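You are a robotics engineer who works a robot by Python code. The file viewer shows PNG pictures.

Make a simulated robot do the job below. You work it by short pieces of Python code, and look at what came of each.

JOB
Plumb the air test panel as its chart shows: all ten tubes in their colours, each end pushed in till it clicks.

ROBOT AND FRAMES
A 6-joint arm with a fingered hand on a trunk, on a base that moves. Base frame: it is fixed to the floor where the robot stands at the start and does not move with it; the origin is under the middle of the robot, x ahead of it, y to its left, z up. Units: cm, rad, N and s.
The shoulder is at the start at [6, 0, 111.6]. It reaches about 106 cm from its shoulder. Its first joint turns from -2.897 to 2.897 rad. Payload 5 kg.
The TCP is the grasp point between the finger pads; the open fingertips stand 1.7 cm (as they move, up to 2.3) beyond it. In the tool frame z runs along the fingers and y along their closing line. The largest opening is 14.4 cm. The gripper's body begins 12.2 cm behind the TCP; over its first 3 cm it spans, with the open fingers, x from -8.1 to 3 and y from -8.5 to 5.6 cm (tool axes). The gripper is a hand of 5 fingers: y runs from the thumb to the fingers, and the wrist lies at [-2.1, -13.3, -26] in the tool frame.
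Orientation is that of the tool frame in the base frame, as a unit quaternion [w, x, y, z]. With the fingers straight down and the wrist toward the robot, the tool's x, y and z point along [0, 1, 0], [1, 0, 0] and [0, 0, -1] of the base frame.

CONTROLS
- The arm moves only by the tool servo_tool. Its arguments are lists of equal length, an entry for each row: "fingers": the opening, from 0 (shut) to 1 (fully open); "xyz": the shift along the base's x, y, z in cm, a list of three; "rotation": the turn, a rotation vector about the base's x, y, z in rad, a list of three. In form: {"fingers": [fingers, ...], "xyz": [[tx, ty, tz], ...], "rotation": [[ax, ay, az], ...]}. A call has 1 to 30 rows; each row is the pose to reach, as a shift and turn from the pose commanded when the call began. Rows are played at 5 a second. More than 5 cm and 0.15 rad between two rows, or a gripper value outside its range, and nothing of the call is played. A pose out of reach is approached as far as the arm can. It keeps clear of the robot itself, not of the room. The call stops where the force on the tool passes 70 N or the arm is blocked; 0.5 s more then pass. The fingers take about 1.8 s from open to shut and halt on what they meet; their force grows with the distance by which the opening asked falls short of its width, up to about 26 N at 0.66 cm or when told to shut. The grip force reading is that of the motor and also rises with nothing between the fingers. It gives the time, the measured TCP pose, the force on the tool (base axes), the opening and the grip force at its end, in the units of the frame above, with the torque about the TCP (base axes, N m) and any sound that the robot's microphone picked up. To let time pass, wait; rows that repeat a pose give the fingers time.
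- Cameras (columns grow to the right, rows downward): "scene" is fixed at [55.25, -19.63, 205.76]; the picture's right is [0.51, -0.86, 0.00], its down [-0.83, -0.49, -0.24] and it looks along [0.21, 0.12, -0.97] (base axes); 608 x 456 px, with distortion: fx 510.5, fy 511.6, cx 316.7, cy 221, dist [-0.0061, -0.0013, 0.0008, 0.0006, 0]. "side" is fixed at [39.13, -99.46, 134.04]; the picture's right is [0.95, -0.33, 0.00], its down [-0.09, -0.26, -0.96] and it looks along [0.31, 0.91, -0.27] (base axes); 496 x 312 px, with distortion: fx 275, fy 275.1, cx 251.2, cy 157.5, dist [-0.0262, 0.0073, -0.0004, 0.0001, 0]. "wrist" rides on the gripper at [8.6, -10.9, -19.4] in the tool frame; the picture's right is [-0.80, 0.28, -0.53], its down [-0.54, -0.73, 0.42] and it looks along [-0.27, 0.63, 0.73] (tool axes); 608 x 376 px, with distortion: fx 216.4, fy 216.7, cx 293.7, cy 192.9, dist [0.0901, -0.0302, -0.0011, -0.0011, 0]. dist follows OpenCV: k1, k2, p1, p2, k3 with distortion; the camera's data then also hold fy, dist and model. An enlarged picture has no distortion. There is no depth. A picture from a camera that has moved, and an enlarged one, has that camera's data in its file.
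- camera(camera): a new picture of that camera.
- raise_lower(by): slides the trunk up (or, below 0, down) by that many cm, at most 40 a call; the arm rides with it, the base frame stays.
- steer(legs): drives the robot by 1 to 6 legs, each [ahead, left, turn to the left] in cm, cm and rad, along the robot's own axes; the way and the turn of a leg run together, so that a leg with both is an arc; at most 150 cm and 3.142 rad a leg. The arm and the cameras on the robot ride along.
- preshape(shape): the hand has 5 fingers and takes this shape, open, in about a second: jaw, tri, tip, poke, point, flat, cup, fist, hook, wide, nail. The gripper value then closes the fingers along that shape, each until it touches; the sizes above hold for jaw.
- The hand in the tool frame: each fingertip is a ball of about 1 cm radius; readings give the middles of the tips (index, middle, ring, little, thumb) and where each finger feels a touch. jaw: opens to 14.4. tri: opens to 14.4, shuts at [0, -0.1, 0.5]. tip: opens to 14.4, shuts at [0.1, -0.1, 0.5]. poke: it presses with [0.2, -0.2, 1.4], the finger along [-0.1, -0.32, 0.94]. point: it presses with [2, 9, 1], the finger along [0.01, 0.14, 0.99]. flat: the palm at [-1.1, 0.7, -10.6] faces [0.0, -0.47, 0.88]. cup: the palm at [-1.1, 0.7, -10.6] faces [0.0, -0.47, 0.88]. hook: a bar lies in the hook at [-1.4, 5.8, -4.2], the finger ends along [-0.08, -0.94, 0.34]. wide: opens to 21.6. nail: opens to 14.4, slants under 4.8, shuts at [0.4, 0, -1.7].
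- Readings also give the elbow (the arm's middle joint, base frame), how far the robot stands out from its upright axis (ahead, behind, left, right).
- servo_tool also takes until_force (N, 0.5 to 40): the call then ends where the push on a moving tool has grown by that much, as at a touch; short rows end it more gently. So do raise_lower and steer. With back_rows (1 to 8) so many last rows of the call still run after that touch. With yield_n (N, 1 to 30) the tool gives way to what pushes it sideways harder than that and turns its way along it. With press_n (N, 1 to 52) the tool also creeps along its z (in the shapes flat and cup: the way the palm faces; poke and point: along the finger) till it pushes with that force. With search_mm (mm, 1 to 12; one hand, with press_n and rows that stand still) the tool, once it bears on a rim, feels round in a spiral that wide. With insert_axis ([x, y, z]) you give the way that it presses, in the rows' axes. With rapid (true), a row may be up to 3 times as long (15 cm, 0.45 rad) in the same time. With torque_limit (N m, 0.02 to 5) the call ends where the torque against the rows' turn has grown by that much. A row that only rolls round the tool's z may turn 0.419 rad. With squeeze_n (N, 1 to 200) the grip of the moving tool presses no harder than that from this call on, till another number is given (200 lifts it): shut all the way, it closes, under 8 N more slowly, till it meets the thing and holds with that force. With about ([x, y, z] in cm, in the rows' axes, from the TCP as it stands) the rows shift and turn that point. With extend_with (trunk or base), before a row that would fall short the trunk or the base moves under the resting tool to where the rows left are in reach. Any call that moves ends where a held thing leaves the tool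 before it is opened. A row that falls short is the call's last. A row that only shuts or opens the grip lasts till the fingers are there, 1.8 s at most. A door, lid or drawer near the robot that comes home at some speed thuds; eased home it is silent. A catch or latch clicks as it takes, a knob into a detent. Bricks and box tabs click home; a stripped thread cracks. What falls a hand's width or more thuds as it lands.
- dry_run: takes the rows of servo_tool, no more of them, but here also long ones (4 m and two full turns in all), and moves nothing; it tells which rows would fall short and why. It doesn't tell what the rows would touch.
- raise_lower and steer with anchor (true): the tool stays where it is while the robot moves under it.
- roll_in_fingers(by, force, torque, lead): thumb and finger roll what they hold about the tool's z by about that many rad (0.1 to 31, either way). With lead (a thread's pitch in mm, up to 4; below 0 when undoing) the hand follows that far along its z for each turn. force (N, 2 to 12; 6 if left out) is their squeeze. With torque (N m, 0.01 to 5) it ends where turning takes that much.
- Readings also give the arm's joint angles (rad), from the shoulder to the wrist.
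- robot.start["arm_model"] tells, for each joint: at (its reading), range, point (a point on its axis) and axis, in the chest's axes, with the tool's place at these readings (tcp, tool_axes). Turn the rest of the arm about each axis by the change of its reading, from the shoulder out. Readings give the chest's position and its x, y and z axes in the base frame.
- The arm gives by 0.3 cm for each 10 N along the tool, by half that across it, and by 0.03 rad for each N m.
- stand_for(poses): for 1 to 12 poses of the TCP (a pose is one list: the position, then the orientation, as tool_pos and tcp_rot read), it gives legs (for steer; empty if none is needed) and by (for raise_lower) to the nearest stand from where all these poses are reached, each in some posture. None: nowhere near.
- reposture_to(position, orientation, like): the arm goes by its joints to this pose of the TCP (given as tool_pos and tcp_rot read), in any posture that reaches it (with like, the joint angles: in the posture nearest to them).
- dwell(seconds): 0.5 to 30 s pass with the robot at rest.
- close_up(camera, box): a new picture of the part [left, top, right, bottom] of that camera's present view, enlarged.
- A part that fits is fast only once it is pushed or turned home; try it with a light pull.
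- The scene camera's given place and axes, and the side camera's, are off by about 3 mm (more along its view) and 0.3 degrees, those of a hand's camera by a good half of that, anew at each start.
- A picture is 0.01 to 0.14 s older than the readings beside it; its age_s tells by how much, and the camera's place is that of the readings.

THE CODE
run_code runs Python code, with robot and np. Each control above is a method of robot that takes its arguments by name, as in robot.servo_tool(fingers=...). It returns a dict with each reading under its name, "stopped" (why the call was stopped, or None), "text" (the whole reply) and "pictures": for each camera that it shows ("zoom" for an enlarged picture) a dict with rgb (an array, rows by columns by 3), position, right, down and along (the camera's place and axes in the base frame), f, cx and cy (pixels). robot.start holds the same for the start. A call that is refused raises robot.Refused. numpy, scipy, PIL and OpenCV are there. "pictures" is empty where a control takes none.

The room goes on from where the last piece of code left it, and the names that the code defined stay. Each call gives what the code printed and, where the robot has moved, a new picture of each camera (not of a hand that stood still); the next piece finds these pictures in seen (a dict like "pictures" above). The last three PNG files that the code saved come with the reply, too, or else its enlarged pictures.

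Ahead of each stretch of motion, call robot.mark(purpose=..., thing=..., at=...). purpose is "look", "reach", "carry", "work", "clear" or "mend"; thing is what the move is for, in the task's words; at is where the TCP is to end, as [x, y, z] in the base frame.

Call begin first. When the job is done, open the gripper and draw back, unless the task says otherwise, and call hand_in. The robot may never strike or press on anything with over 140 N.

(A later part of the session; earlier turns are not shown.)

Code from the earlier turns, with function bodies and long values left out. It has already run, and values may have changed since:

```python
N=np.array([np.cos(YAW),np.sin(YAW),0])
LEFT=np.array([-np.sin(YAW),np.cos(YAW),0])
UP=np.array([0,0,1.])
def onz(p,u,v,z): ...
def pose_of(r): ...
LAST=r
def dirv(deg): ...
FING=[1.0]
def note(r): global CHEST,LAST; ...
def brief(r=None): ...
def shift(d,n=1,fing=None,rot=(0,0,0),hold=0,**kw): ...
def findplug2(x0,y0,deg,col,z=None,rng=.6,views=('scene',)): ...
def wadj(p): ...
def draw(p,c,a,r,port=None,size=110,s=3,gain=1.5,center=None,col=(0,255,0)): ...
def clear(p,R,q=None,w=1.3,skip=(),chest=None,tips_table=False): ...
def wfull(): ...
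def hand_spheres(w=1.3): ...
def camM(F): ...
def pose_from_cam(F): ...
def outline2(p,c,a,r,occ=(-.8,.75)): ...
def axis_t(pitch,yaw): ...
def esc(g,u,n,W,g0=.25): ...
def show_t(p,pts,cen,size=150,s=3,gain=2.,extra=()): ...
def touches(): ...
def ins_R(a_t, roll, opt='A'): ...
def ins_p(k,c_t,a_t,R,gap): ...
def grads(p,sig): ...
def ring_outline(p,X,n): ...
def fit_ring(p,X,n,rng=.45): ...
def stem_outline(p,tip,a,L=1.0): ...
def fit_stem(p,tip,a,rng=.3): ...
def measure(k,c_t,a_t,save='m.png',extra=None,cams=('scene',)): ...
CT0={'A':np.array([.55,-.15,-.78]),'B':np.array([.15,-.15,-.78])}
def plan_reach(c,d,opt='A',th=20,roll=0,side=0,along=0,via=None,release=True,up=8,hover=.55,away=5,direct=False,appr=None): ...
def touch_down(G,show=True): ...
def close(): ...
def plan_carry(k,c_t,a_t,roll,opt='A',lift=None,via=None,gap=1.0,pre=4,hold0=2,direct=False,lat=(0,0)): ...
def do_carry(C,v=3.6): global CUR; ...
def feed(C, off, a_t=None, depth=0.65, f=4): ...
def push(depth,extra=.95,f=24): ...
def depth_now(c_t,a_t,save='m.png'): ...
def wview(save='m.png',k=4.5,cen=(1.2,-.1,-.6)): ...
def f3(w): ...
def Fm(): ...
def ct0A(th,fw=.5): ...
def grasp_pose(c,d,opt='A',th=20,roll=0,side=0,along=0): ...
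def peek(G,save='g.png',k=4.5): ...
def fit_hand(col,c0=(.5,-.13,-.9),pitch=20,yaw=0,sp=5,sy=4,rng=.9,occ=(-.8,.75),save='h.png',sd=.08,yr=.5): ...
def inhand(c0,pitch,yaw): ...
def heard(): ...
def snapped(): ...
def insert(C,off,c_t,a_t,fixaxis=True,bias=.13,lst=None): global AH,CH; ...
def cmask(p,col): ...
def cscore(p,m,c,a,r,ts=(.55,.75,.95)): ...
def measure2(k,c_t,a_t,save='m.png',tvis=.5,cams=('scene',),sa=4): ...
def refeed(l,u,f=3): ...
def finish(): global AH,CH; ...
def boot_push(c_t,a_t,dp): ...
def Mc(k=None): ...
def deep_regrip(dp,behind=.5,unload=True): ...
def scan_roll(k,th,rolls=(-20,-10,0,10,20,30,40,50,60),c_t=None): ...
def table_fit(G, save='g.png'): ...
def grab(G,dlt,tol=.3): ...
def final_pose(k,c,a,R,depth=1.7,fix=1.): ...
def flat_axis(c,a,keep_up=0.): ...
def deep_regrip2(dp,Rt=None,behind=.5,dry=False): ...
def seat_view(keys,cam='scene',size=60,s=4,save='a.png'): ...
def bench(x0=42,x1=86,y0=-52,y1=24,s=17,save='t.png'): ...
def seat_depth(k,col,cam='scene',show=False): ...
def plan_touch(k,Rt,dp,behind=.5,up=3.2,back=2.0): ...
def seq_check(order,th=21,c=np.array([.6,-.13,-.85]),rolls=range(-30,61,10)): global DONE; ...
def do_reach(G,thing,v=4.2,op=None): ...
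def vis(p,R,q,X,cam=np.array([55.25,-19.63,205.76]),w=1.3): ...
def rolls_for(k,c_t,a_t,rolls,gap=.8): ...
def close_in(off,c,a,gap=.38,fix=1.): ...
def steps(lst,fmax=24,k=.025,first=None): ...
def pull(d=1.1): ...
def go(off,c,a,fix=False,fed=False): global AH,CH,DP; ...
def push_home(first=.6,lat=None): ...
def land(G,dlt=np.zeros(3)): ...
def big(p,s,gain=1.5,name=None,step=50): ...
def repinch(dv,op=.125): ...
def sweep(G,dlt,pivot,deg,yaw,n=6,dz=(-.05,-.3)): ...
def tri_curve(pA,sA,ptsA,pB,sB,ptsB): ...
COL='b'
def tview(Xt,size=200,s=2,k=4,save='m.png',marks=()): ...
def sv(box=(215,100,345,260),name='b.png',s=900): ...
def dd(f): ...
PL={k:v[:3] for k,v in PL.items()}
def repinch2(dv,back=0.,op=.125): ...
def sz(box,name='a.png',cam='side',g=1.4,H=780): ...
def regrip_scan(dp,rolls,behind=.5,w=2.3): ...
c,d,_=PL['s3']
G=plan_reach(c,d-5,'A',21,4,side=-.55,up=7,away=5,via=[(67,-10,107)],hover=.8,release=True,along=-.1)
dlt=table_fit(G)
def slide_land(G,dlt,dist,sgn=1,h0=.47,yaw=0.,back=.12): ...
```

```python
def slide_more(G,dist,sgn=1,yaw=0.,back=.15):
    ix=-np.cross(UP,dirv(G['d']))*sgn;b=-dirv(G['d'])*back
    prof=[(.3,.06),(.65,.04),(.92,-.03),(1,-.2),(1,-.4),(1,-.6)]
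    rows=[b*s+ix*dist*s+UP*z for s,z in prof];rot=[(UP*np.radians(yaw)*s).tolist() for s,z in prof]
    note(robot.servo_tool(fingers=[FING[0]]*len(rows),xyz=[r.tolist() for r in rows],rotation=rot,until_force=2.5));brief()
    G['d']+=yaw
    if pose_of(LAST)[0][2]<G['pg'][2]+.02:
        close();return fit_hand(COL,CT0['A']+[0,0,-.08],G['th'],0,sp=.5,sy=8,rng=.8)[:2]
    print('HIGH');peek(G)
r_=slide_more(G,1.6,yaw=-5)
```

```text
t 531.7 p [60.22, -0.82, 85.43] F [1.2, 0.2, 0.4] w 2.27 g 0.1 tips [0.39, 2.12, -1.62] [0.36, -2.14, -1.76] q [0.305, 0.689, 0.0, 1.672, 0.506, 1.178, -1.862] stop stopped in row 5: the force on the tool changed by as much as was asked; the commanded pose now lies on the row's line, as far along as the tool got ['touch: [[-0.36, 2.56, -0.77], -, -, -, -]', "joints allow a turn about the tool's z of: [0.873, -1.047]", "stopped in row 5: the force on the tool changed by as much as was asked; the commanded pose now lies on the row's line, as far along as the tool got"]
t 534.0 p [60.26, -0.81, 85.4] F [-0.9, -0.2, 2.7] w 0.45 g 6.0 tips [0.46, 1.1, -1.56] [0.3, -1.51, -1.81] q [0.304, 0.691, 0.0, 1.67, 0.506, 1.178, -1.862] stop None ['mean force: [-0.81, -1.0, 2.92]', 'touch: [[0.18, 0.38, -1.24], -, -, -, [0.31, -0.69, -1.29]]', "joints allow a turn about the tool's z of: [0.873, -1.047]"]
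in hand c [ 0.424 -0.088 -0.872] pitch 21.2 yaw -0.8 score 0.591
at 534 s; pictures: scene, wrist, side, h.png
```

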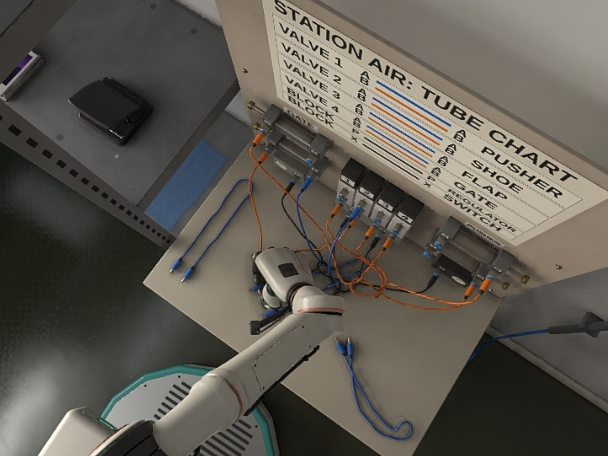

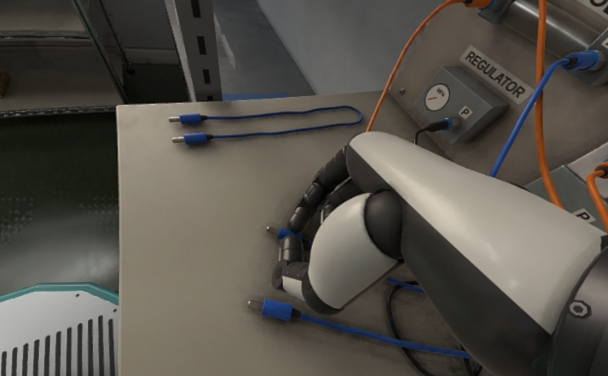

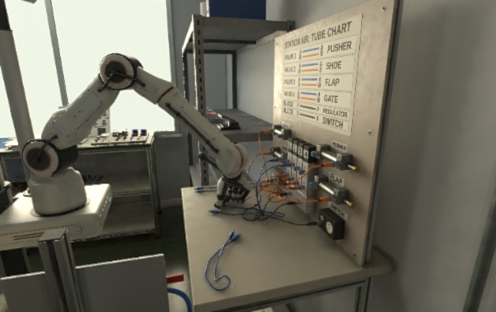

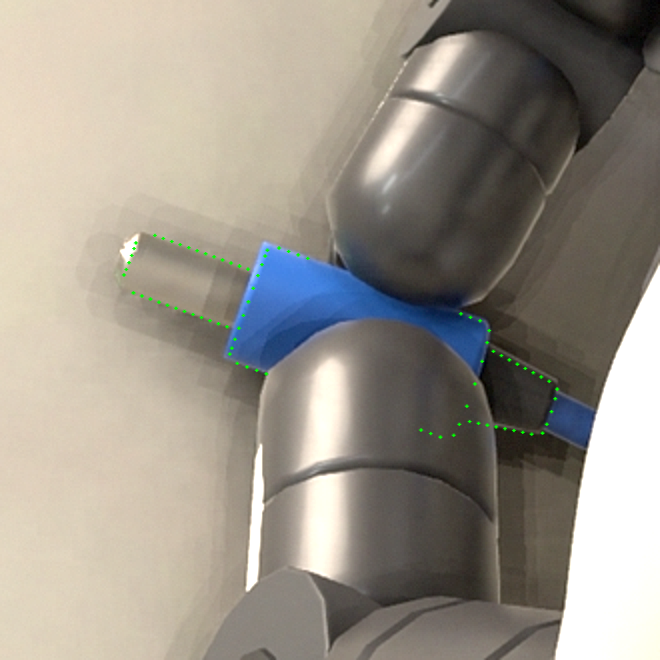

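```python
c_t,a_t=r_
a_p=axis_t(21,2.0)
rolls_for('3A',c_t,a_p,(50,53,56))
C=plan_carry('3A',c_t+[.12,-.07,.08],a_p,53,lift=(0,-.5,5),via=[(60,-6,99),(66,-15,107.5)],gap=.9,pre=4,lat=(-.3,1.5))
do_carry(C)
c_t,a_t=inhand(c_t+[.12,-.07,.08],21,2)
off,c2,a2=measure2('3A',c_t,a_t,tvis=.3)
```

```text
50 (0.57, '4A', 6) (1.01, '4B', 6) vis (0.7, 1) (1.8, 2) [ 0.38  0.79  1.   -0.06  1.33  1.  ]
53 (0.77, '4A', 6) (0.82, '4B', 6) vis (0.7, 1) (1.8, 0) [ 0.39  0.81  0.98 -0.02  1.36  0.97]
56 (0.97, '4A', 6) (0.66, '4B', 6) vis (0.6, 0) (1.7, 0) [0.41 0.83 0.96 0.02 1.39 0.94]
{'ok': True, 'L': np.float64(41.8), 'rot': 2.5, 'margin': np.float64(0.87), 'j6min': np.float64(1.18), 'j4min': np.float64(1.14), 'clear': (1.24, '4B', 6), 'at': 0.99, 'q': array([0.41, 0.72, 1.14, 0.02, 1.29, 0.95])}
seated (0.84, '4A', 6)
t 539.6 p [79.63, -16.08, 103.42] F [-0.8, -0.4, -0.1] w 0.13 g 11.3 tips [0.53, 1.02, -1.59] [0.33, -1.46, -1.73] q [0.407, 0.712, 0.0, 1.141, 0.017, 1.295, 0.958] stop None ['touch: [[0.46, 0.25, -1.16], -, -, -, [0.18, -0.72, -1.04]]', "joints allow a turn about the tool's z of: [0.524, -2.967]"]
in hand c [ 0.55  -0.135 -0.847] pitch 18.4 yaw 2.0 score 0.644
tip-port wrist only [-0.95 -0.05  0.1 ] joint [-0.97 -0.17  0.36] axis deg (left,up) [-3.17  3.72] was [-2.12  1.36] c [ 0.59 -0.22 -0.99] score 1.64
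at 540 s; pictures: scene, wrist, side, m.png
```

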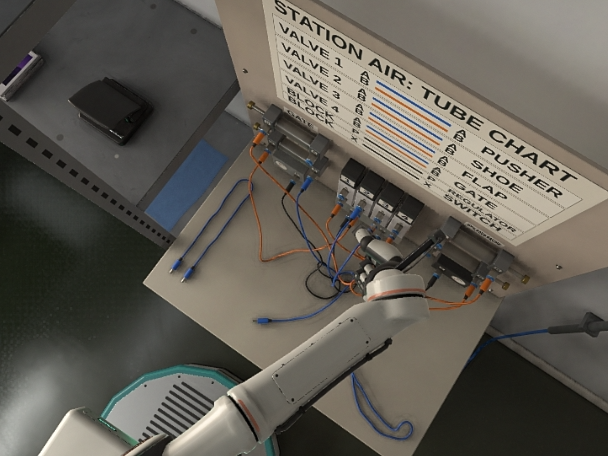

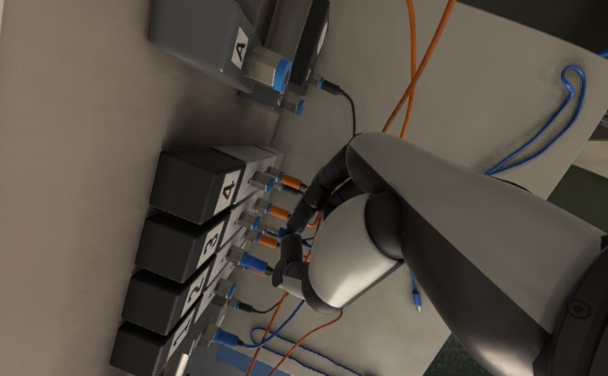

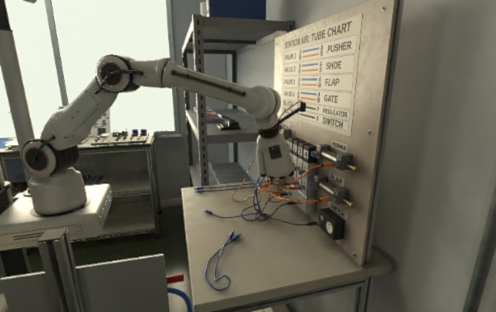

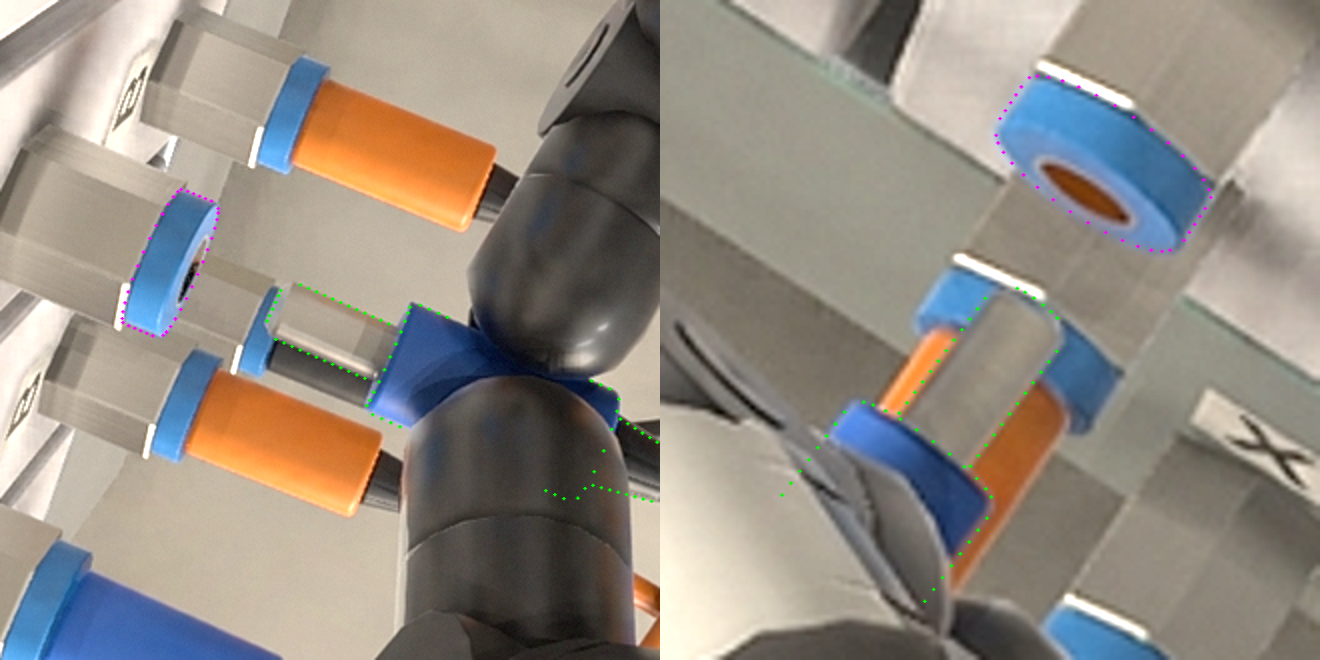

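```python
o=N*-.96+LEFT*-.11+UP*.22;am=(a_t+a2)/np.linalg.norm(a_t+a2)
close_in(o,(c_t+c2)/2,am,fix=.7)
c_t,a_t=inhand(c_t,19,2)
off,c2,a2=measure2('3A',c_t,a_t,tvis=.3)
```

```text
seated (0.95, '4A', 6) True [ 0.39  0.85  0.9  -0.07  1.45  0.94]
t 540.3 p [80.21, -16.23, 103.28] F [0.4, -0.9, -0.5] w 0.15 g 12.3 tips [0.53, 1.02, -1.59] [0.4, -1.46, -1.82] q [0.405, 0.771, 0.0, 1.038, -0.037, 1.389, 0.93] stop None ['touch: [[0.36, 0.28, -1.17], -, -, -, [0.21, -0.67, -1.04]]', "joints allow a turn about the tool's z of: [0.349, -2.793]"]
in hand c [ 0.519 -0.116 -0.853] pitch 19.5 yaw 2.9 score 0.663
tip-port wrist only [-0.38 -0.08 -0.21] joint [-0.39 -0.17 -0.03] axis deg (left,up) [-0.04 -2.69] was [-0.17 -1.74] c [ 0.59 -0.24 -1.04] score 1.46
at 540 s; pictures: scene, wrist, side, m.png
```

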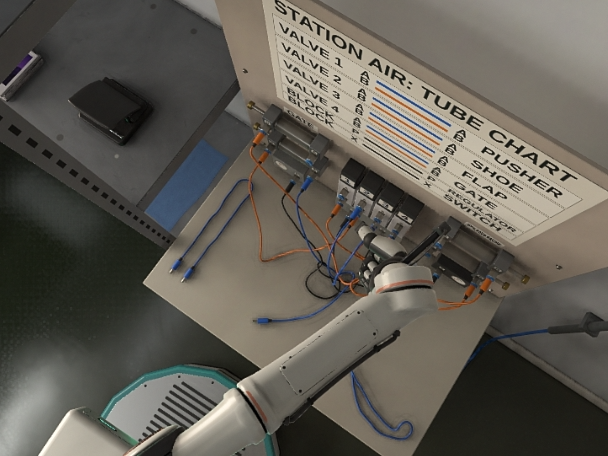

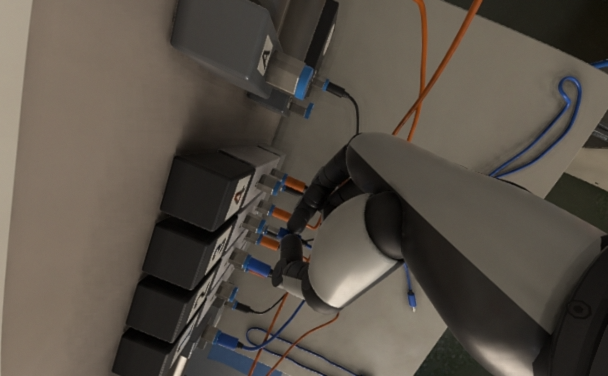

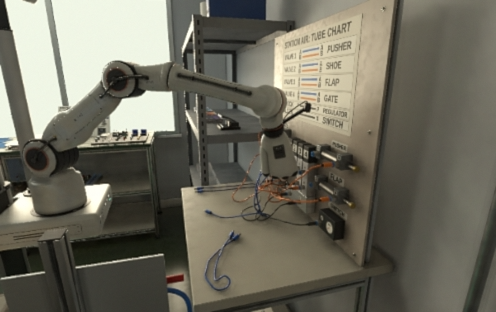

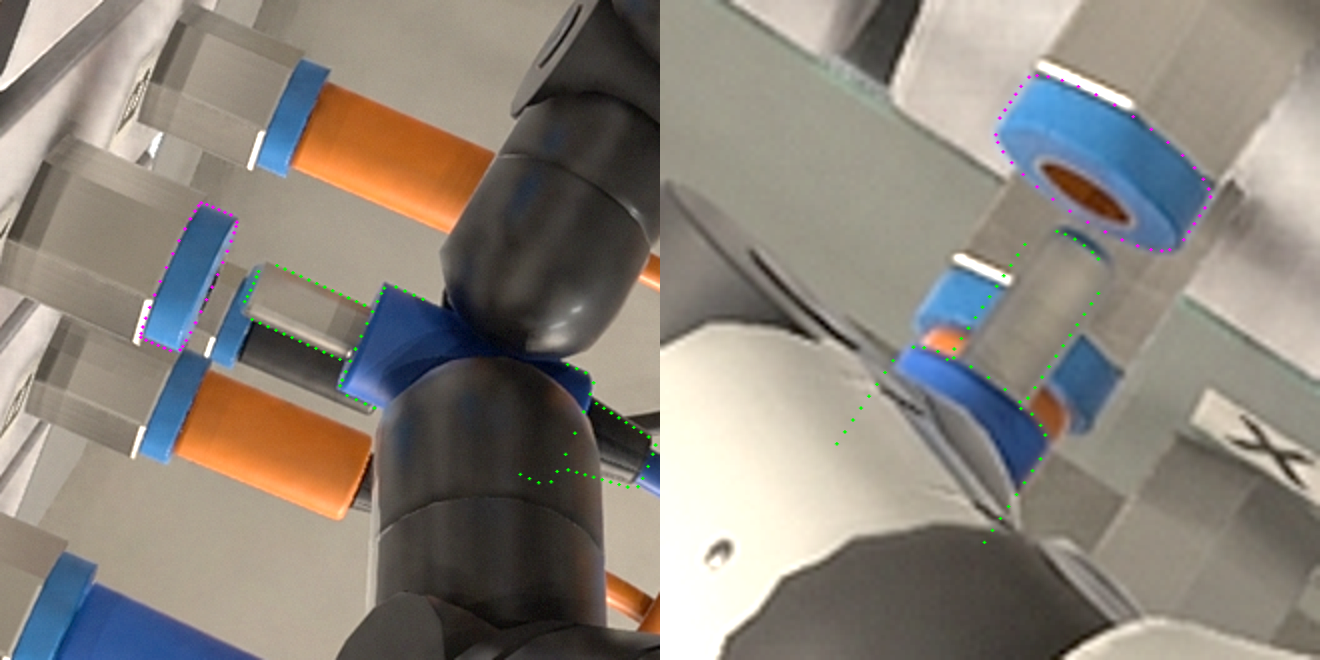

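```python
o=N*-.39+LEFT*-.2+UP*-.01;C['c_t']=c2
feed(C,o,None,depth=.55,f=3.5)
dp,CH,AH,_=depth_now(c2,a2);print(seat_depth('3A','b'))
```

```text
t 542.0 p [80.71, -16.09, 103.28] F [0.3, 0.2, -0.8] w 0.11 g 17.4 tips [0.66, 0.99, -1.52] [0.4, -1.46, -1.82] q [0.4, 0.787, 0.0, 1.012, -0.038, 1.398, 0.935] stop stopped in row 6: the force on the tool changed by as much as was asked; the commanded pose now lies on the row's line, as far along as the tool got ['touch: [[0.49, 0.45, -0.99], -, -, -, [0.14, -0.71, -0.86]]', "joints allow a turn about the tool's z of: [0.349, -2.793]", "stopped in row 6: the force on the tool changed by as much as was asked; the commanded pose now lies on the row's line, as far along as the tool got"]
in hand c [ 0.648 -0.225 -0.987] pitch 21.3 yaw 3.4 score 0.603
tip-port (N,left,up): by pose [ 0.09  0.07 -0.08] wrist [ 0.2   0.04 -0.09] view [ 0.04  0.42 -0.9 ] ring 0.71
both [ 0.2   0.04 -0.09] axis [ 0.99 -3.2 ]
(np.float64(1.54), np.float64(0.24), np.float64(0.59))
at 542 s; pictures: scene, wrist, side, m.png
```

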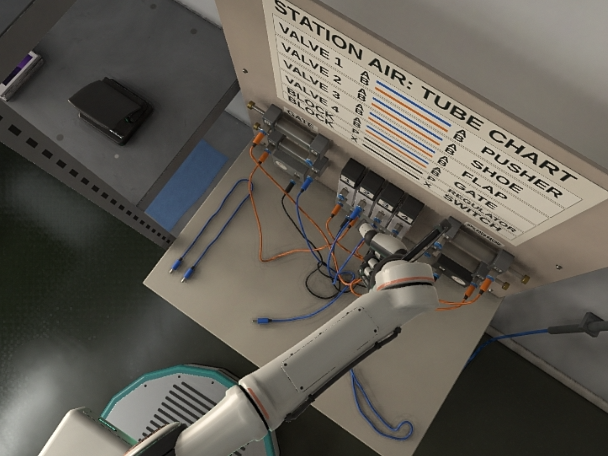

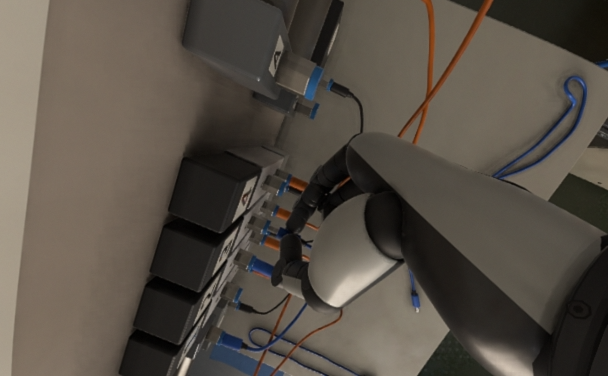

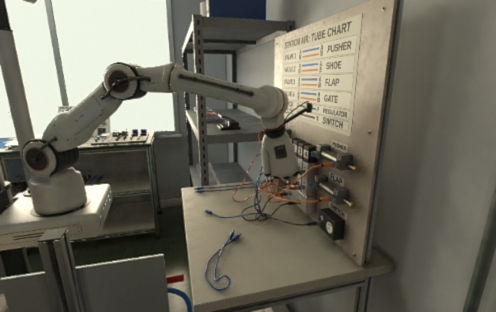

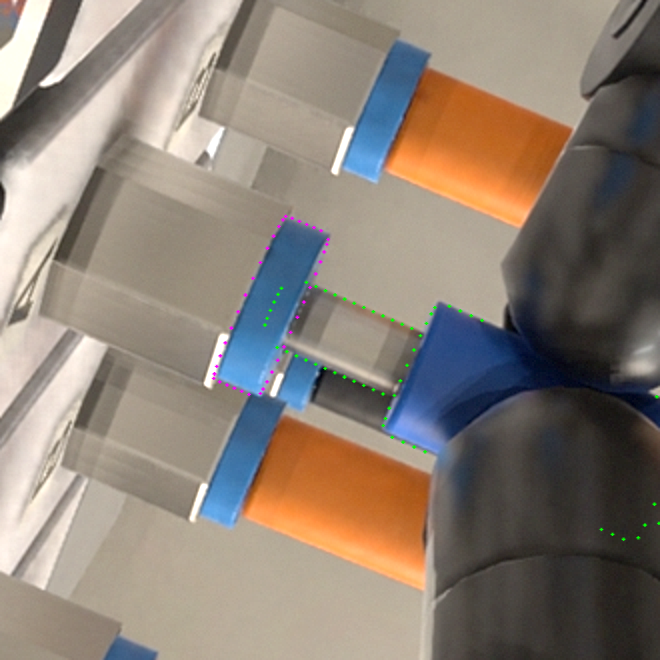

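```python
seat_view(['3A'],size=60,s=8)
```

```text
at 542 s; pictures: a.png
```

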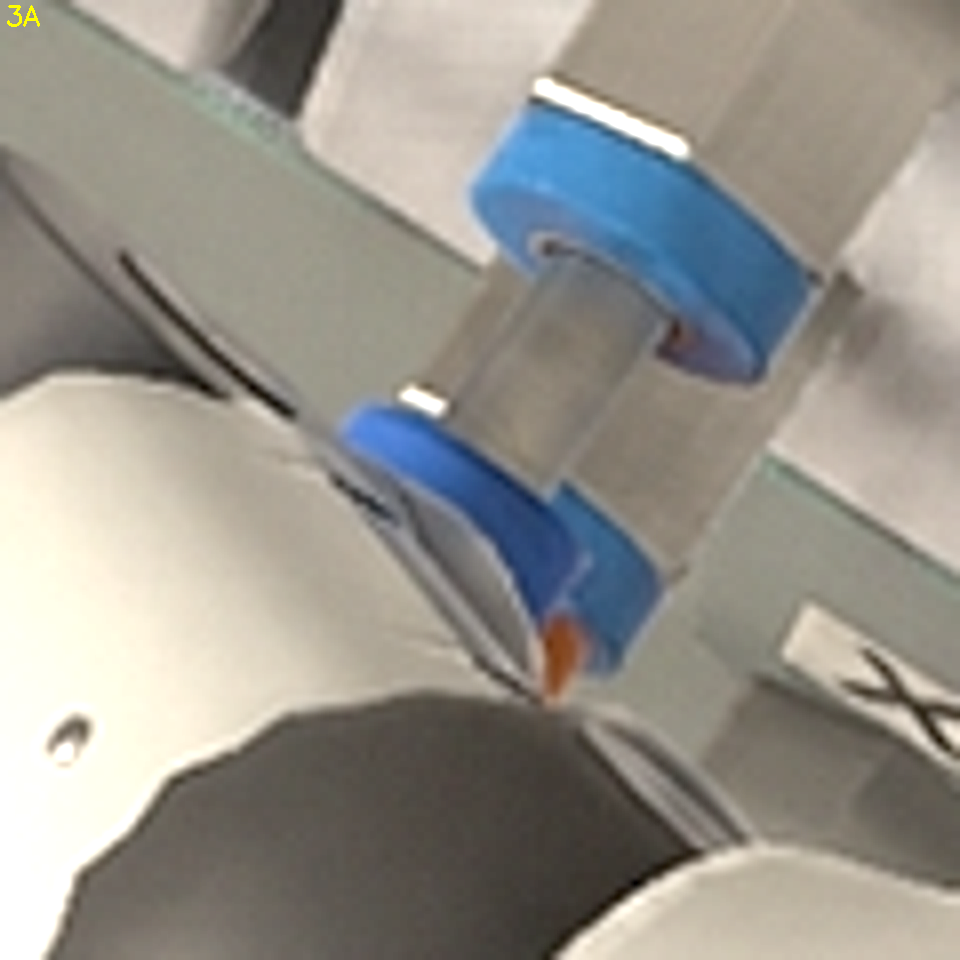

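```python
rows=[UP*.1+N*.0,UP*.11+N*.15,UP*.11+N*.32,UP*.11+N*.5]
note(robot.servo_tool(fingers=[0]*4,xyz=[r.tolist() for r in rows],rotation=[[0,0,0]]*4,until_force=4));brief()
dp,CH,AH,_=depth_now(CH,AH);seat_view(['3A'],size=60,s=6)
```

```text
t 543.5 p [80.85, -16.2, 103.12] F [-1.1, -2.2, -6.4] w 0.1 g 23.2 tips [0.83, 1.08, -1.41] [0.52, -1.28, -1.76] q [0.4, 0.798, 0.0, 0.998, -0.045, 1.408, 0.937] stop stopped in row 4: the force on the tool changed by as much as was asked; the commanded pose now lies on the row's line, as far along as the tool got ['touch: [[1.15, 0.55, -0.74], -, -, -, [0.62, -0.64, -0.83]]', "joints allow a turn about the tool's z of: [0.349, -2.793]", "stopped in row 4: the force on the tool changed by as much as was asked; the commanded pose now lies on the row's line, as far along as the tool got"]
in hand c [ 0.766 -0.25  -0.896] pitch 20.9 yaw 3.2 score 0.532
tip-port (N,left,up): by pose [ 0.38  0.01 -0.25] wrist [ 0.52  0.03 -0.24] view [ 0.03  0.43 -0.9 ] ring 0.6
both [ 0.52  0.03 -0.24] axis [ 0.71 -3.18]
at 543 s; pictures: scene, wrist, side, m.png, a.png
```

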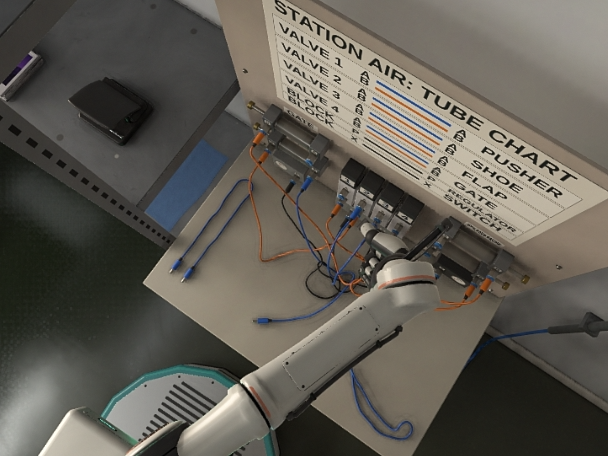

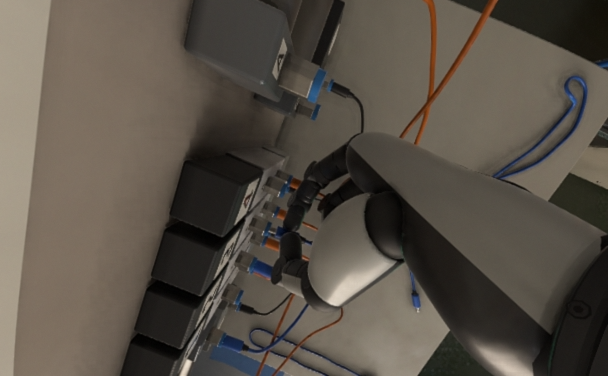

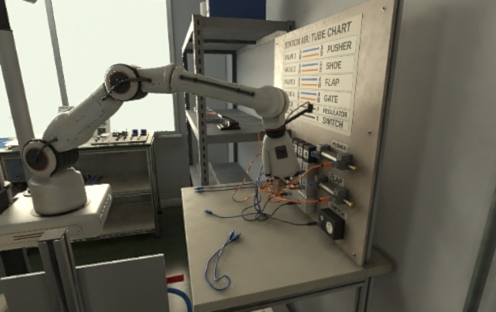

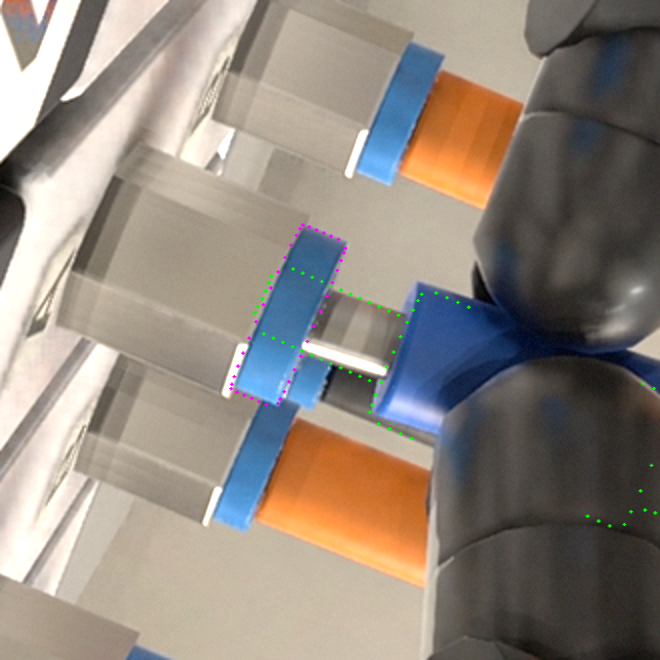

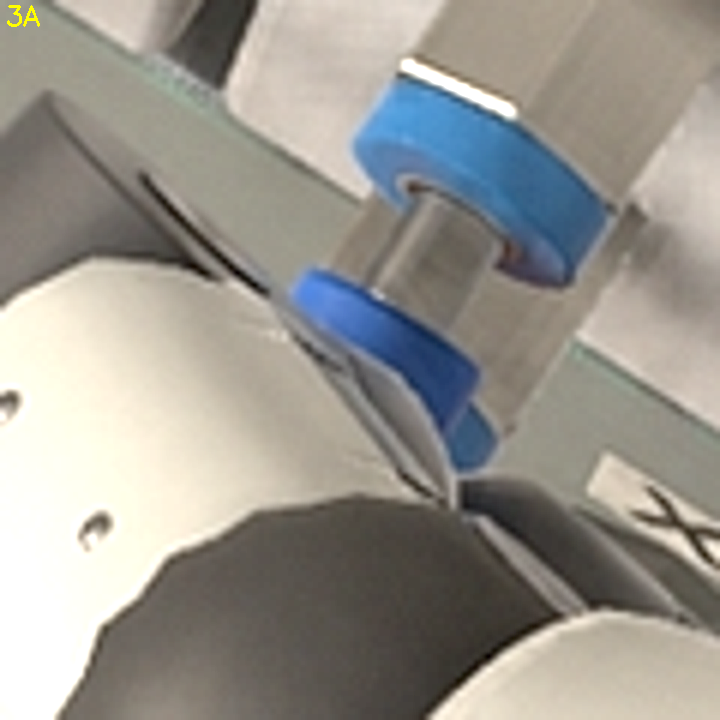

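```python
c_in=CH.copy()
ok=steps([.6],first=UP*-.22+LEFT*-.06)
dp,CH,AH,_=depth_now(CH-AH*.25,AH);print('slip',(c_in-CH)@AH)
```

```text
step 0.6 lat [-0.06 -0.22] F [-9.75 -0.73  1.2 ] M [5.2 2.5] g 25.7 w 0.04 []
in hand c [ 0.597 -0.136 -1.003] pitch 20.8 yaw 0.4 score 0.547
tip-port (N,left,up): by pose [ 0.68  0.05 -0.06] wrist [ 0.75  0.02 -0.08] view [ 0.02  0.43 -0.9 ] ring 0.6
both [ 0.75  0.02 -0.08] axis [ 2.05 -0.3 ]
slip 0.19558461130536617
at 544 s; pictures: scene, wrist, side, m.png
```

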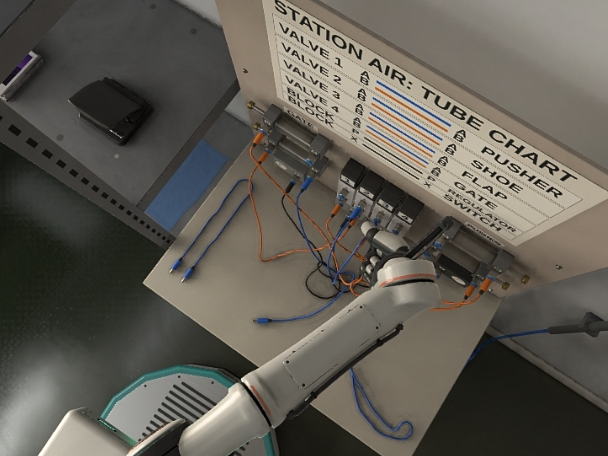

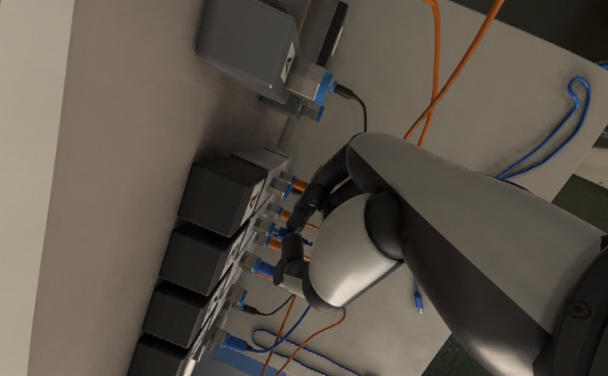

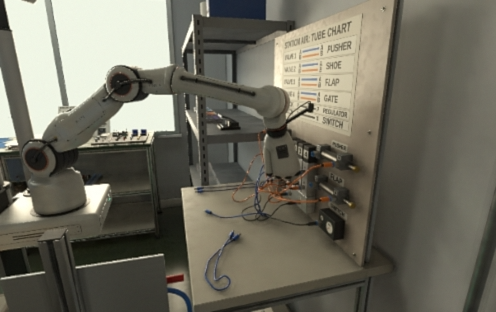

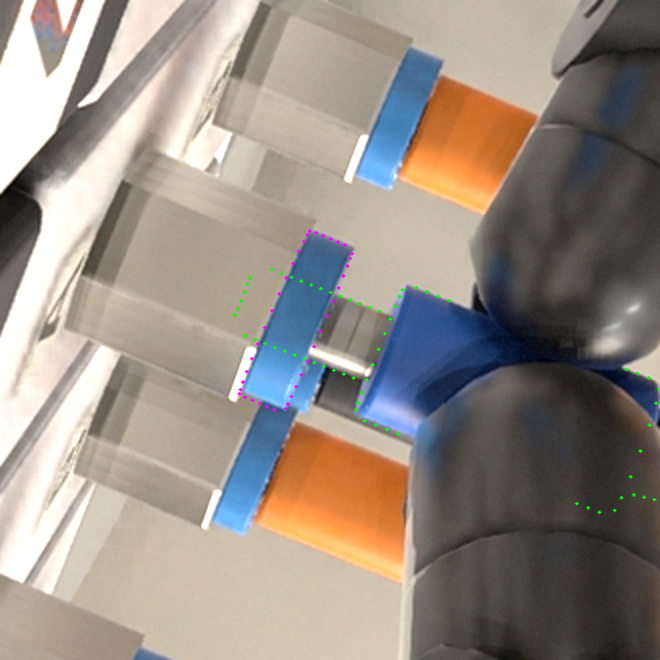

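```python
for st in (.3,.25,.2):
    ok=steps([st])
    if ok: break
    dp,CH,AH,_=depth_now(CH-AH*.08,AH)
    if CH[0]<.2: break
if ok: pull(max(-Fm()@N,4)*.04+.2);wview()
```

```text
step 0.3 lat [-0.03  0.06] F [-15.93  -0.27   0.05] M [ 7.9 -6.6] g 26.1 w 0.04 []
in hand c [ 0.493 -0.119 -1.025] pitch 19.9 yaw -1.2 score 0.562
tip-port (N,left,up): by pose [0.68 0.03 0.09] wrist [ 0.81 -0.04  0.05] view [ 0.01  0.43 -0.9 ] ring 0.64
both [ 0.81 -0.04  0.05] axis [2.71 1.12]
 step 0.25 lat [0.07 0.09] F [-18.11  -0.03   0.34] M [13.5 -2.8] g 26.0 w 0.08 []
in hand c [ 0.37  -0.095 -1.064] pitch 19.5 yaw -2.1 score 0.554
tip-port (N,left,up): by pose [0.86 0.06 0.12] wrist [ 0.89 -0.04  0.08] view [-0.    0.43 -0.9 ] ring 0.71
both [ 0.89 -0.04  0.08] axis [2.85 2.05]
 step 0.2 lat [0.03 0.13] F [-12.09  -1.88  -0.96] M [ 8.5 -5.3] g 25.8 w 0.08 ['heard: snap']
pull F [ 8.86 -2.83 -3.92] w 0.02 []
at 548 s; pictures: scene, wrist, side, m.png
```

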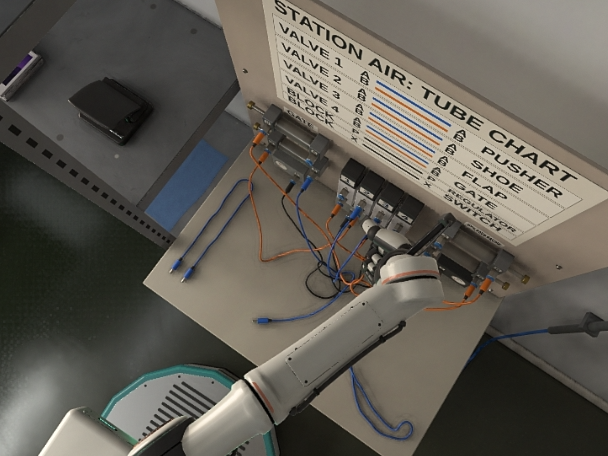

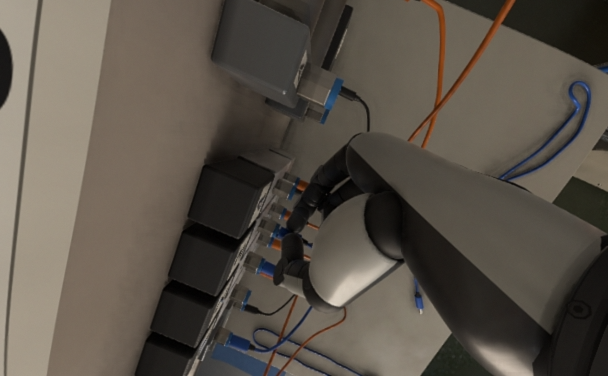

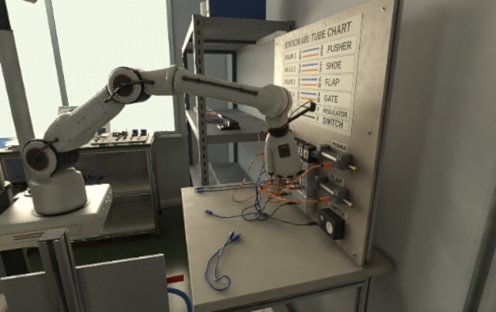

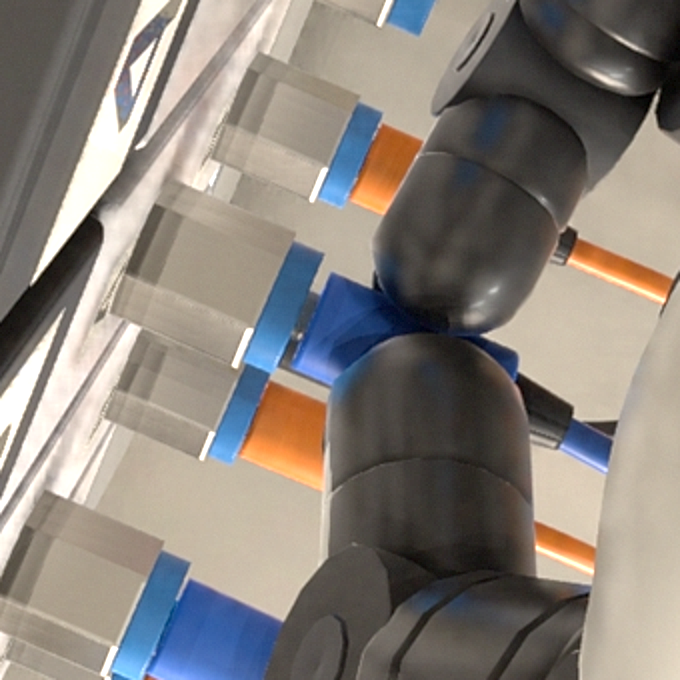

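```python
shift(N*.85+UP*-.1+LEFT*-.06,n=3,hold=2);print(f3(Fm()),heard());wview()
```

```text
[-11.08  -1.79  -1.12] []
at 549 s; pictures: scene, wrist, side, m.png
```

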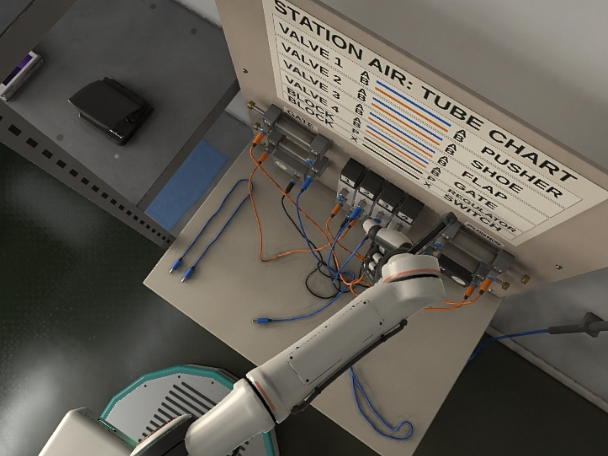

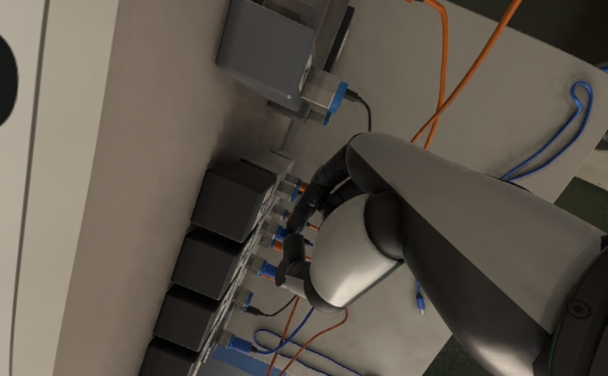

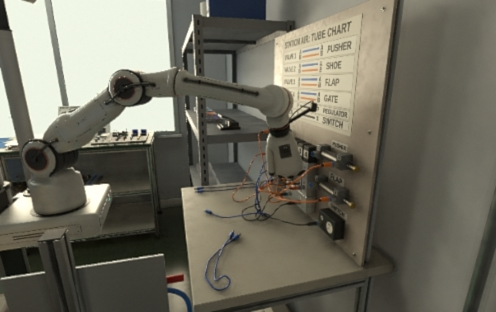

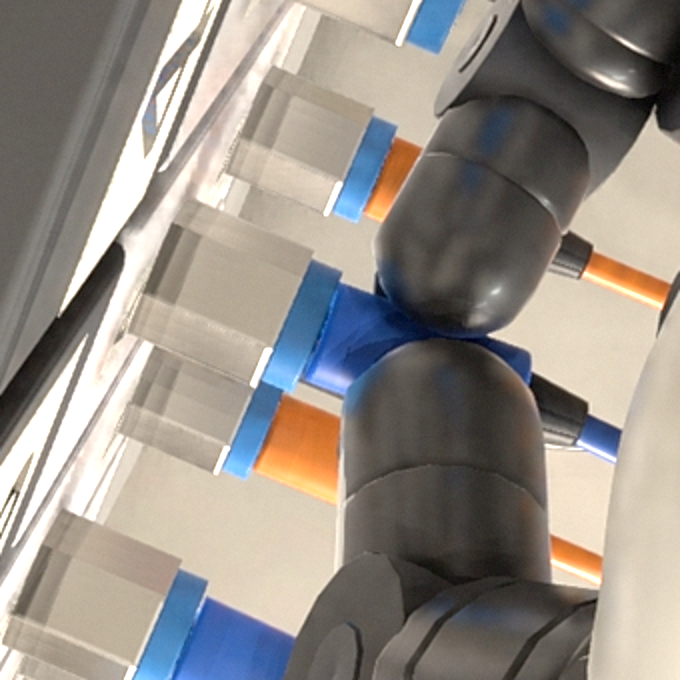

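```python
x=onz(seen['scene'],263,321,86.52);print(x)
c,d,sc=findplug2(x[0],x[1],123,'b')[:3];print(c,d,sc)
assert sc>.35
G=plan_reach(c,d,'A',21,4,side=0,up=7,away=5,via=[(66,-14,107)],hover=.8,release=True,along=-.08);G['side']=0
do_reach(G,'blue tube end')
dlt=table_fit(G)
print(seat_depth('2A','b'),seat_depth('3A','b'))
```

```text
[54.413 -5.803 86.52 ]
[54.321 -5.715 86.52 ] 123.68259579477129 0.3960597943871255
{'ok': True, 'L': np.float64(42.7), 'rot': 2.27, 'margin': np.float64(0.63), 'j6min': np.float64(1.04), 'j4min': np.float64(0.9), 'clear': (0.74, '4B', 6), 'at': 0.0, 'q': array([ 0.45,  0.53,  1.93,  0.64,  1.04, -1.86])}
at grasp (2.03, 'table', 10)
t 555.7 p [54.36, -5.82, 86.44] F [0.7, -0.7, 0.4] w 2.22 g 0.1 tips [0.37, 2.27, -1.42] [0.27, -2.31, -1.66] q [0.452, 0.524, 0.0, 1.939, 0.646, 1.04, -1.862] stop None ["joints allow a turn about the tool's z of: [0.698, -1.222]"]
in hand c [ 0.221 -0.087  0.006] pitch 21.1 yaw 0.5 score 0.643
offset fwd,left 0.01 -0.01
(np.float64(1.18), np.float64(0.67), np.float64(0.59)) (np.float64(1.15), np.float64(0.67), np.float64(0.61))
at 556 s; pictures: scene, wrist, side, g.png
```

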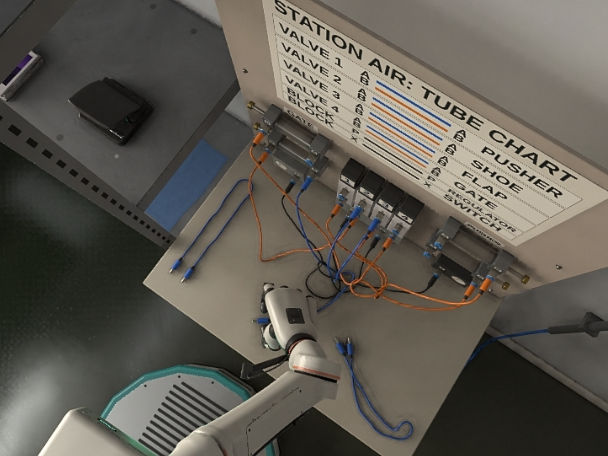

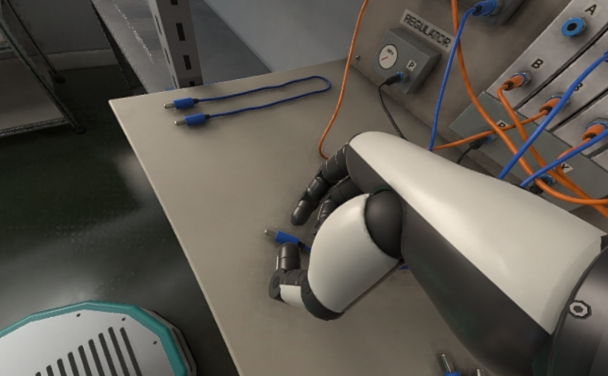

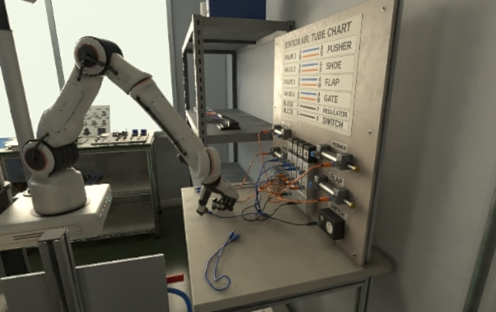

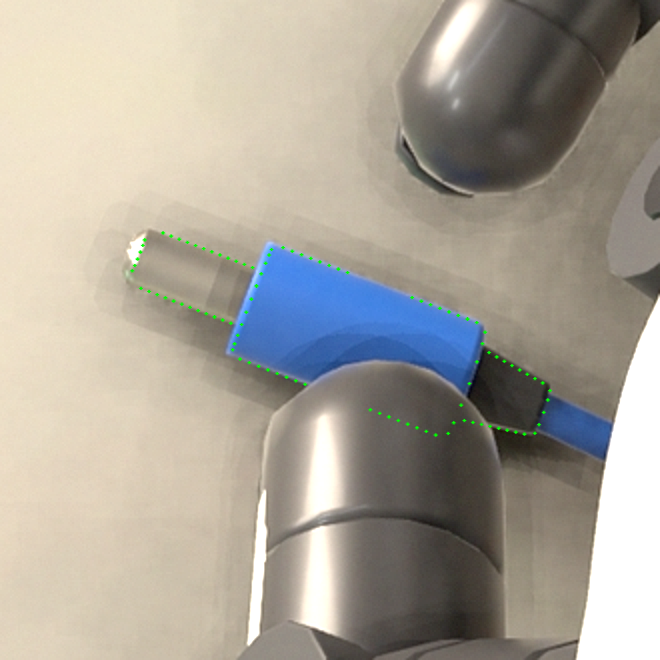

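```python
r_=grab(G,dlt*.7);print(r_)
zs=sz([245,150,355,220],'a.png');zc=sz([310,200,500,330],'b.png','scene')
```

```text
t 557.3 p [54.57, -5.85, 85.62] F [-0.2, 0.3, 1.3] w 2.23 g 0.0 tips [0.42, 2.22, -1.58] [0.27, -2.31, -1.66] q [0.45, 0.539, 0.0, 1.939, 0.663, 1.026, -1.876] stop stopped in row 5: the force on the tool changed by as much as was asked; the commanded pose now lies on the row's line, as far along as the tool got ['touch: [[-0.35, 2.39, -0.73], -, -, -, -]', "joints allow a turn about the tool's z of: [0.698, -1.222]", "stopped in row 5: the force on the tool changed by as much as was asked; the commanded pose now lies on the row's line, as far along as the tool got"]
plan z 85.61
t 559.2 p [54.5, -5.83, 85.62] F [1.2, 0.5, 2.3] w 0.4 g 3.5 tips [0.57, 1.14, -1.57] [0.25, -1.51, -1.78] q [0.452, 0.541, 0.0, 1.939, 0.663, 1.026, -1.878] stop None ['mean force: [-0.12, 0.09, 1.27]', 'touch: [[0.3, 0.3, -1.24], -, -, -, [0.3, -0.68, -1.18]]', "joints allow a turn about the tool's z of: [0.698, -1.222]"]
in hand c [ 0.568 -0.085 -0.795] pitch 21.2 yaw -1.5 score 0.622
(array([ 0.568, -0.085, -0.795]), array([ 0.932, -0.027,  0.361]))
at 559 s; pictures: scene, wrist, side, h.png, a.png, b.png
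```

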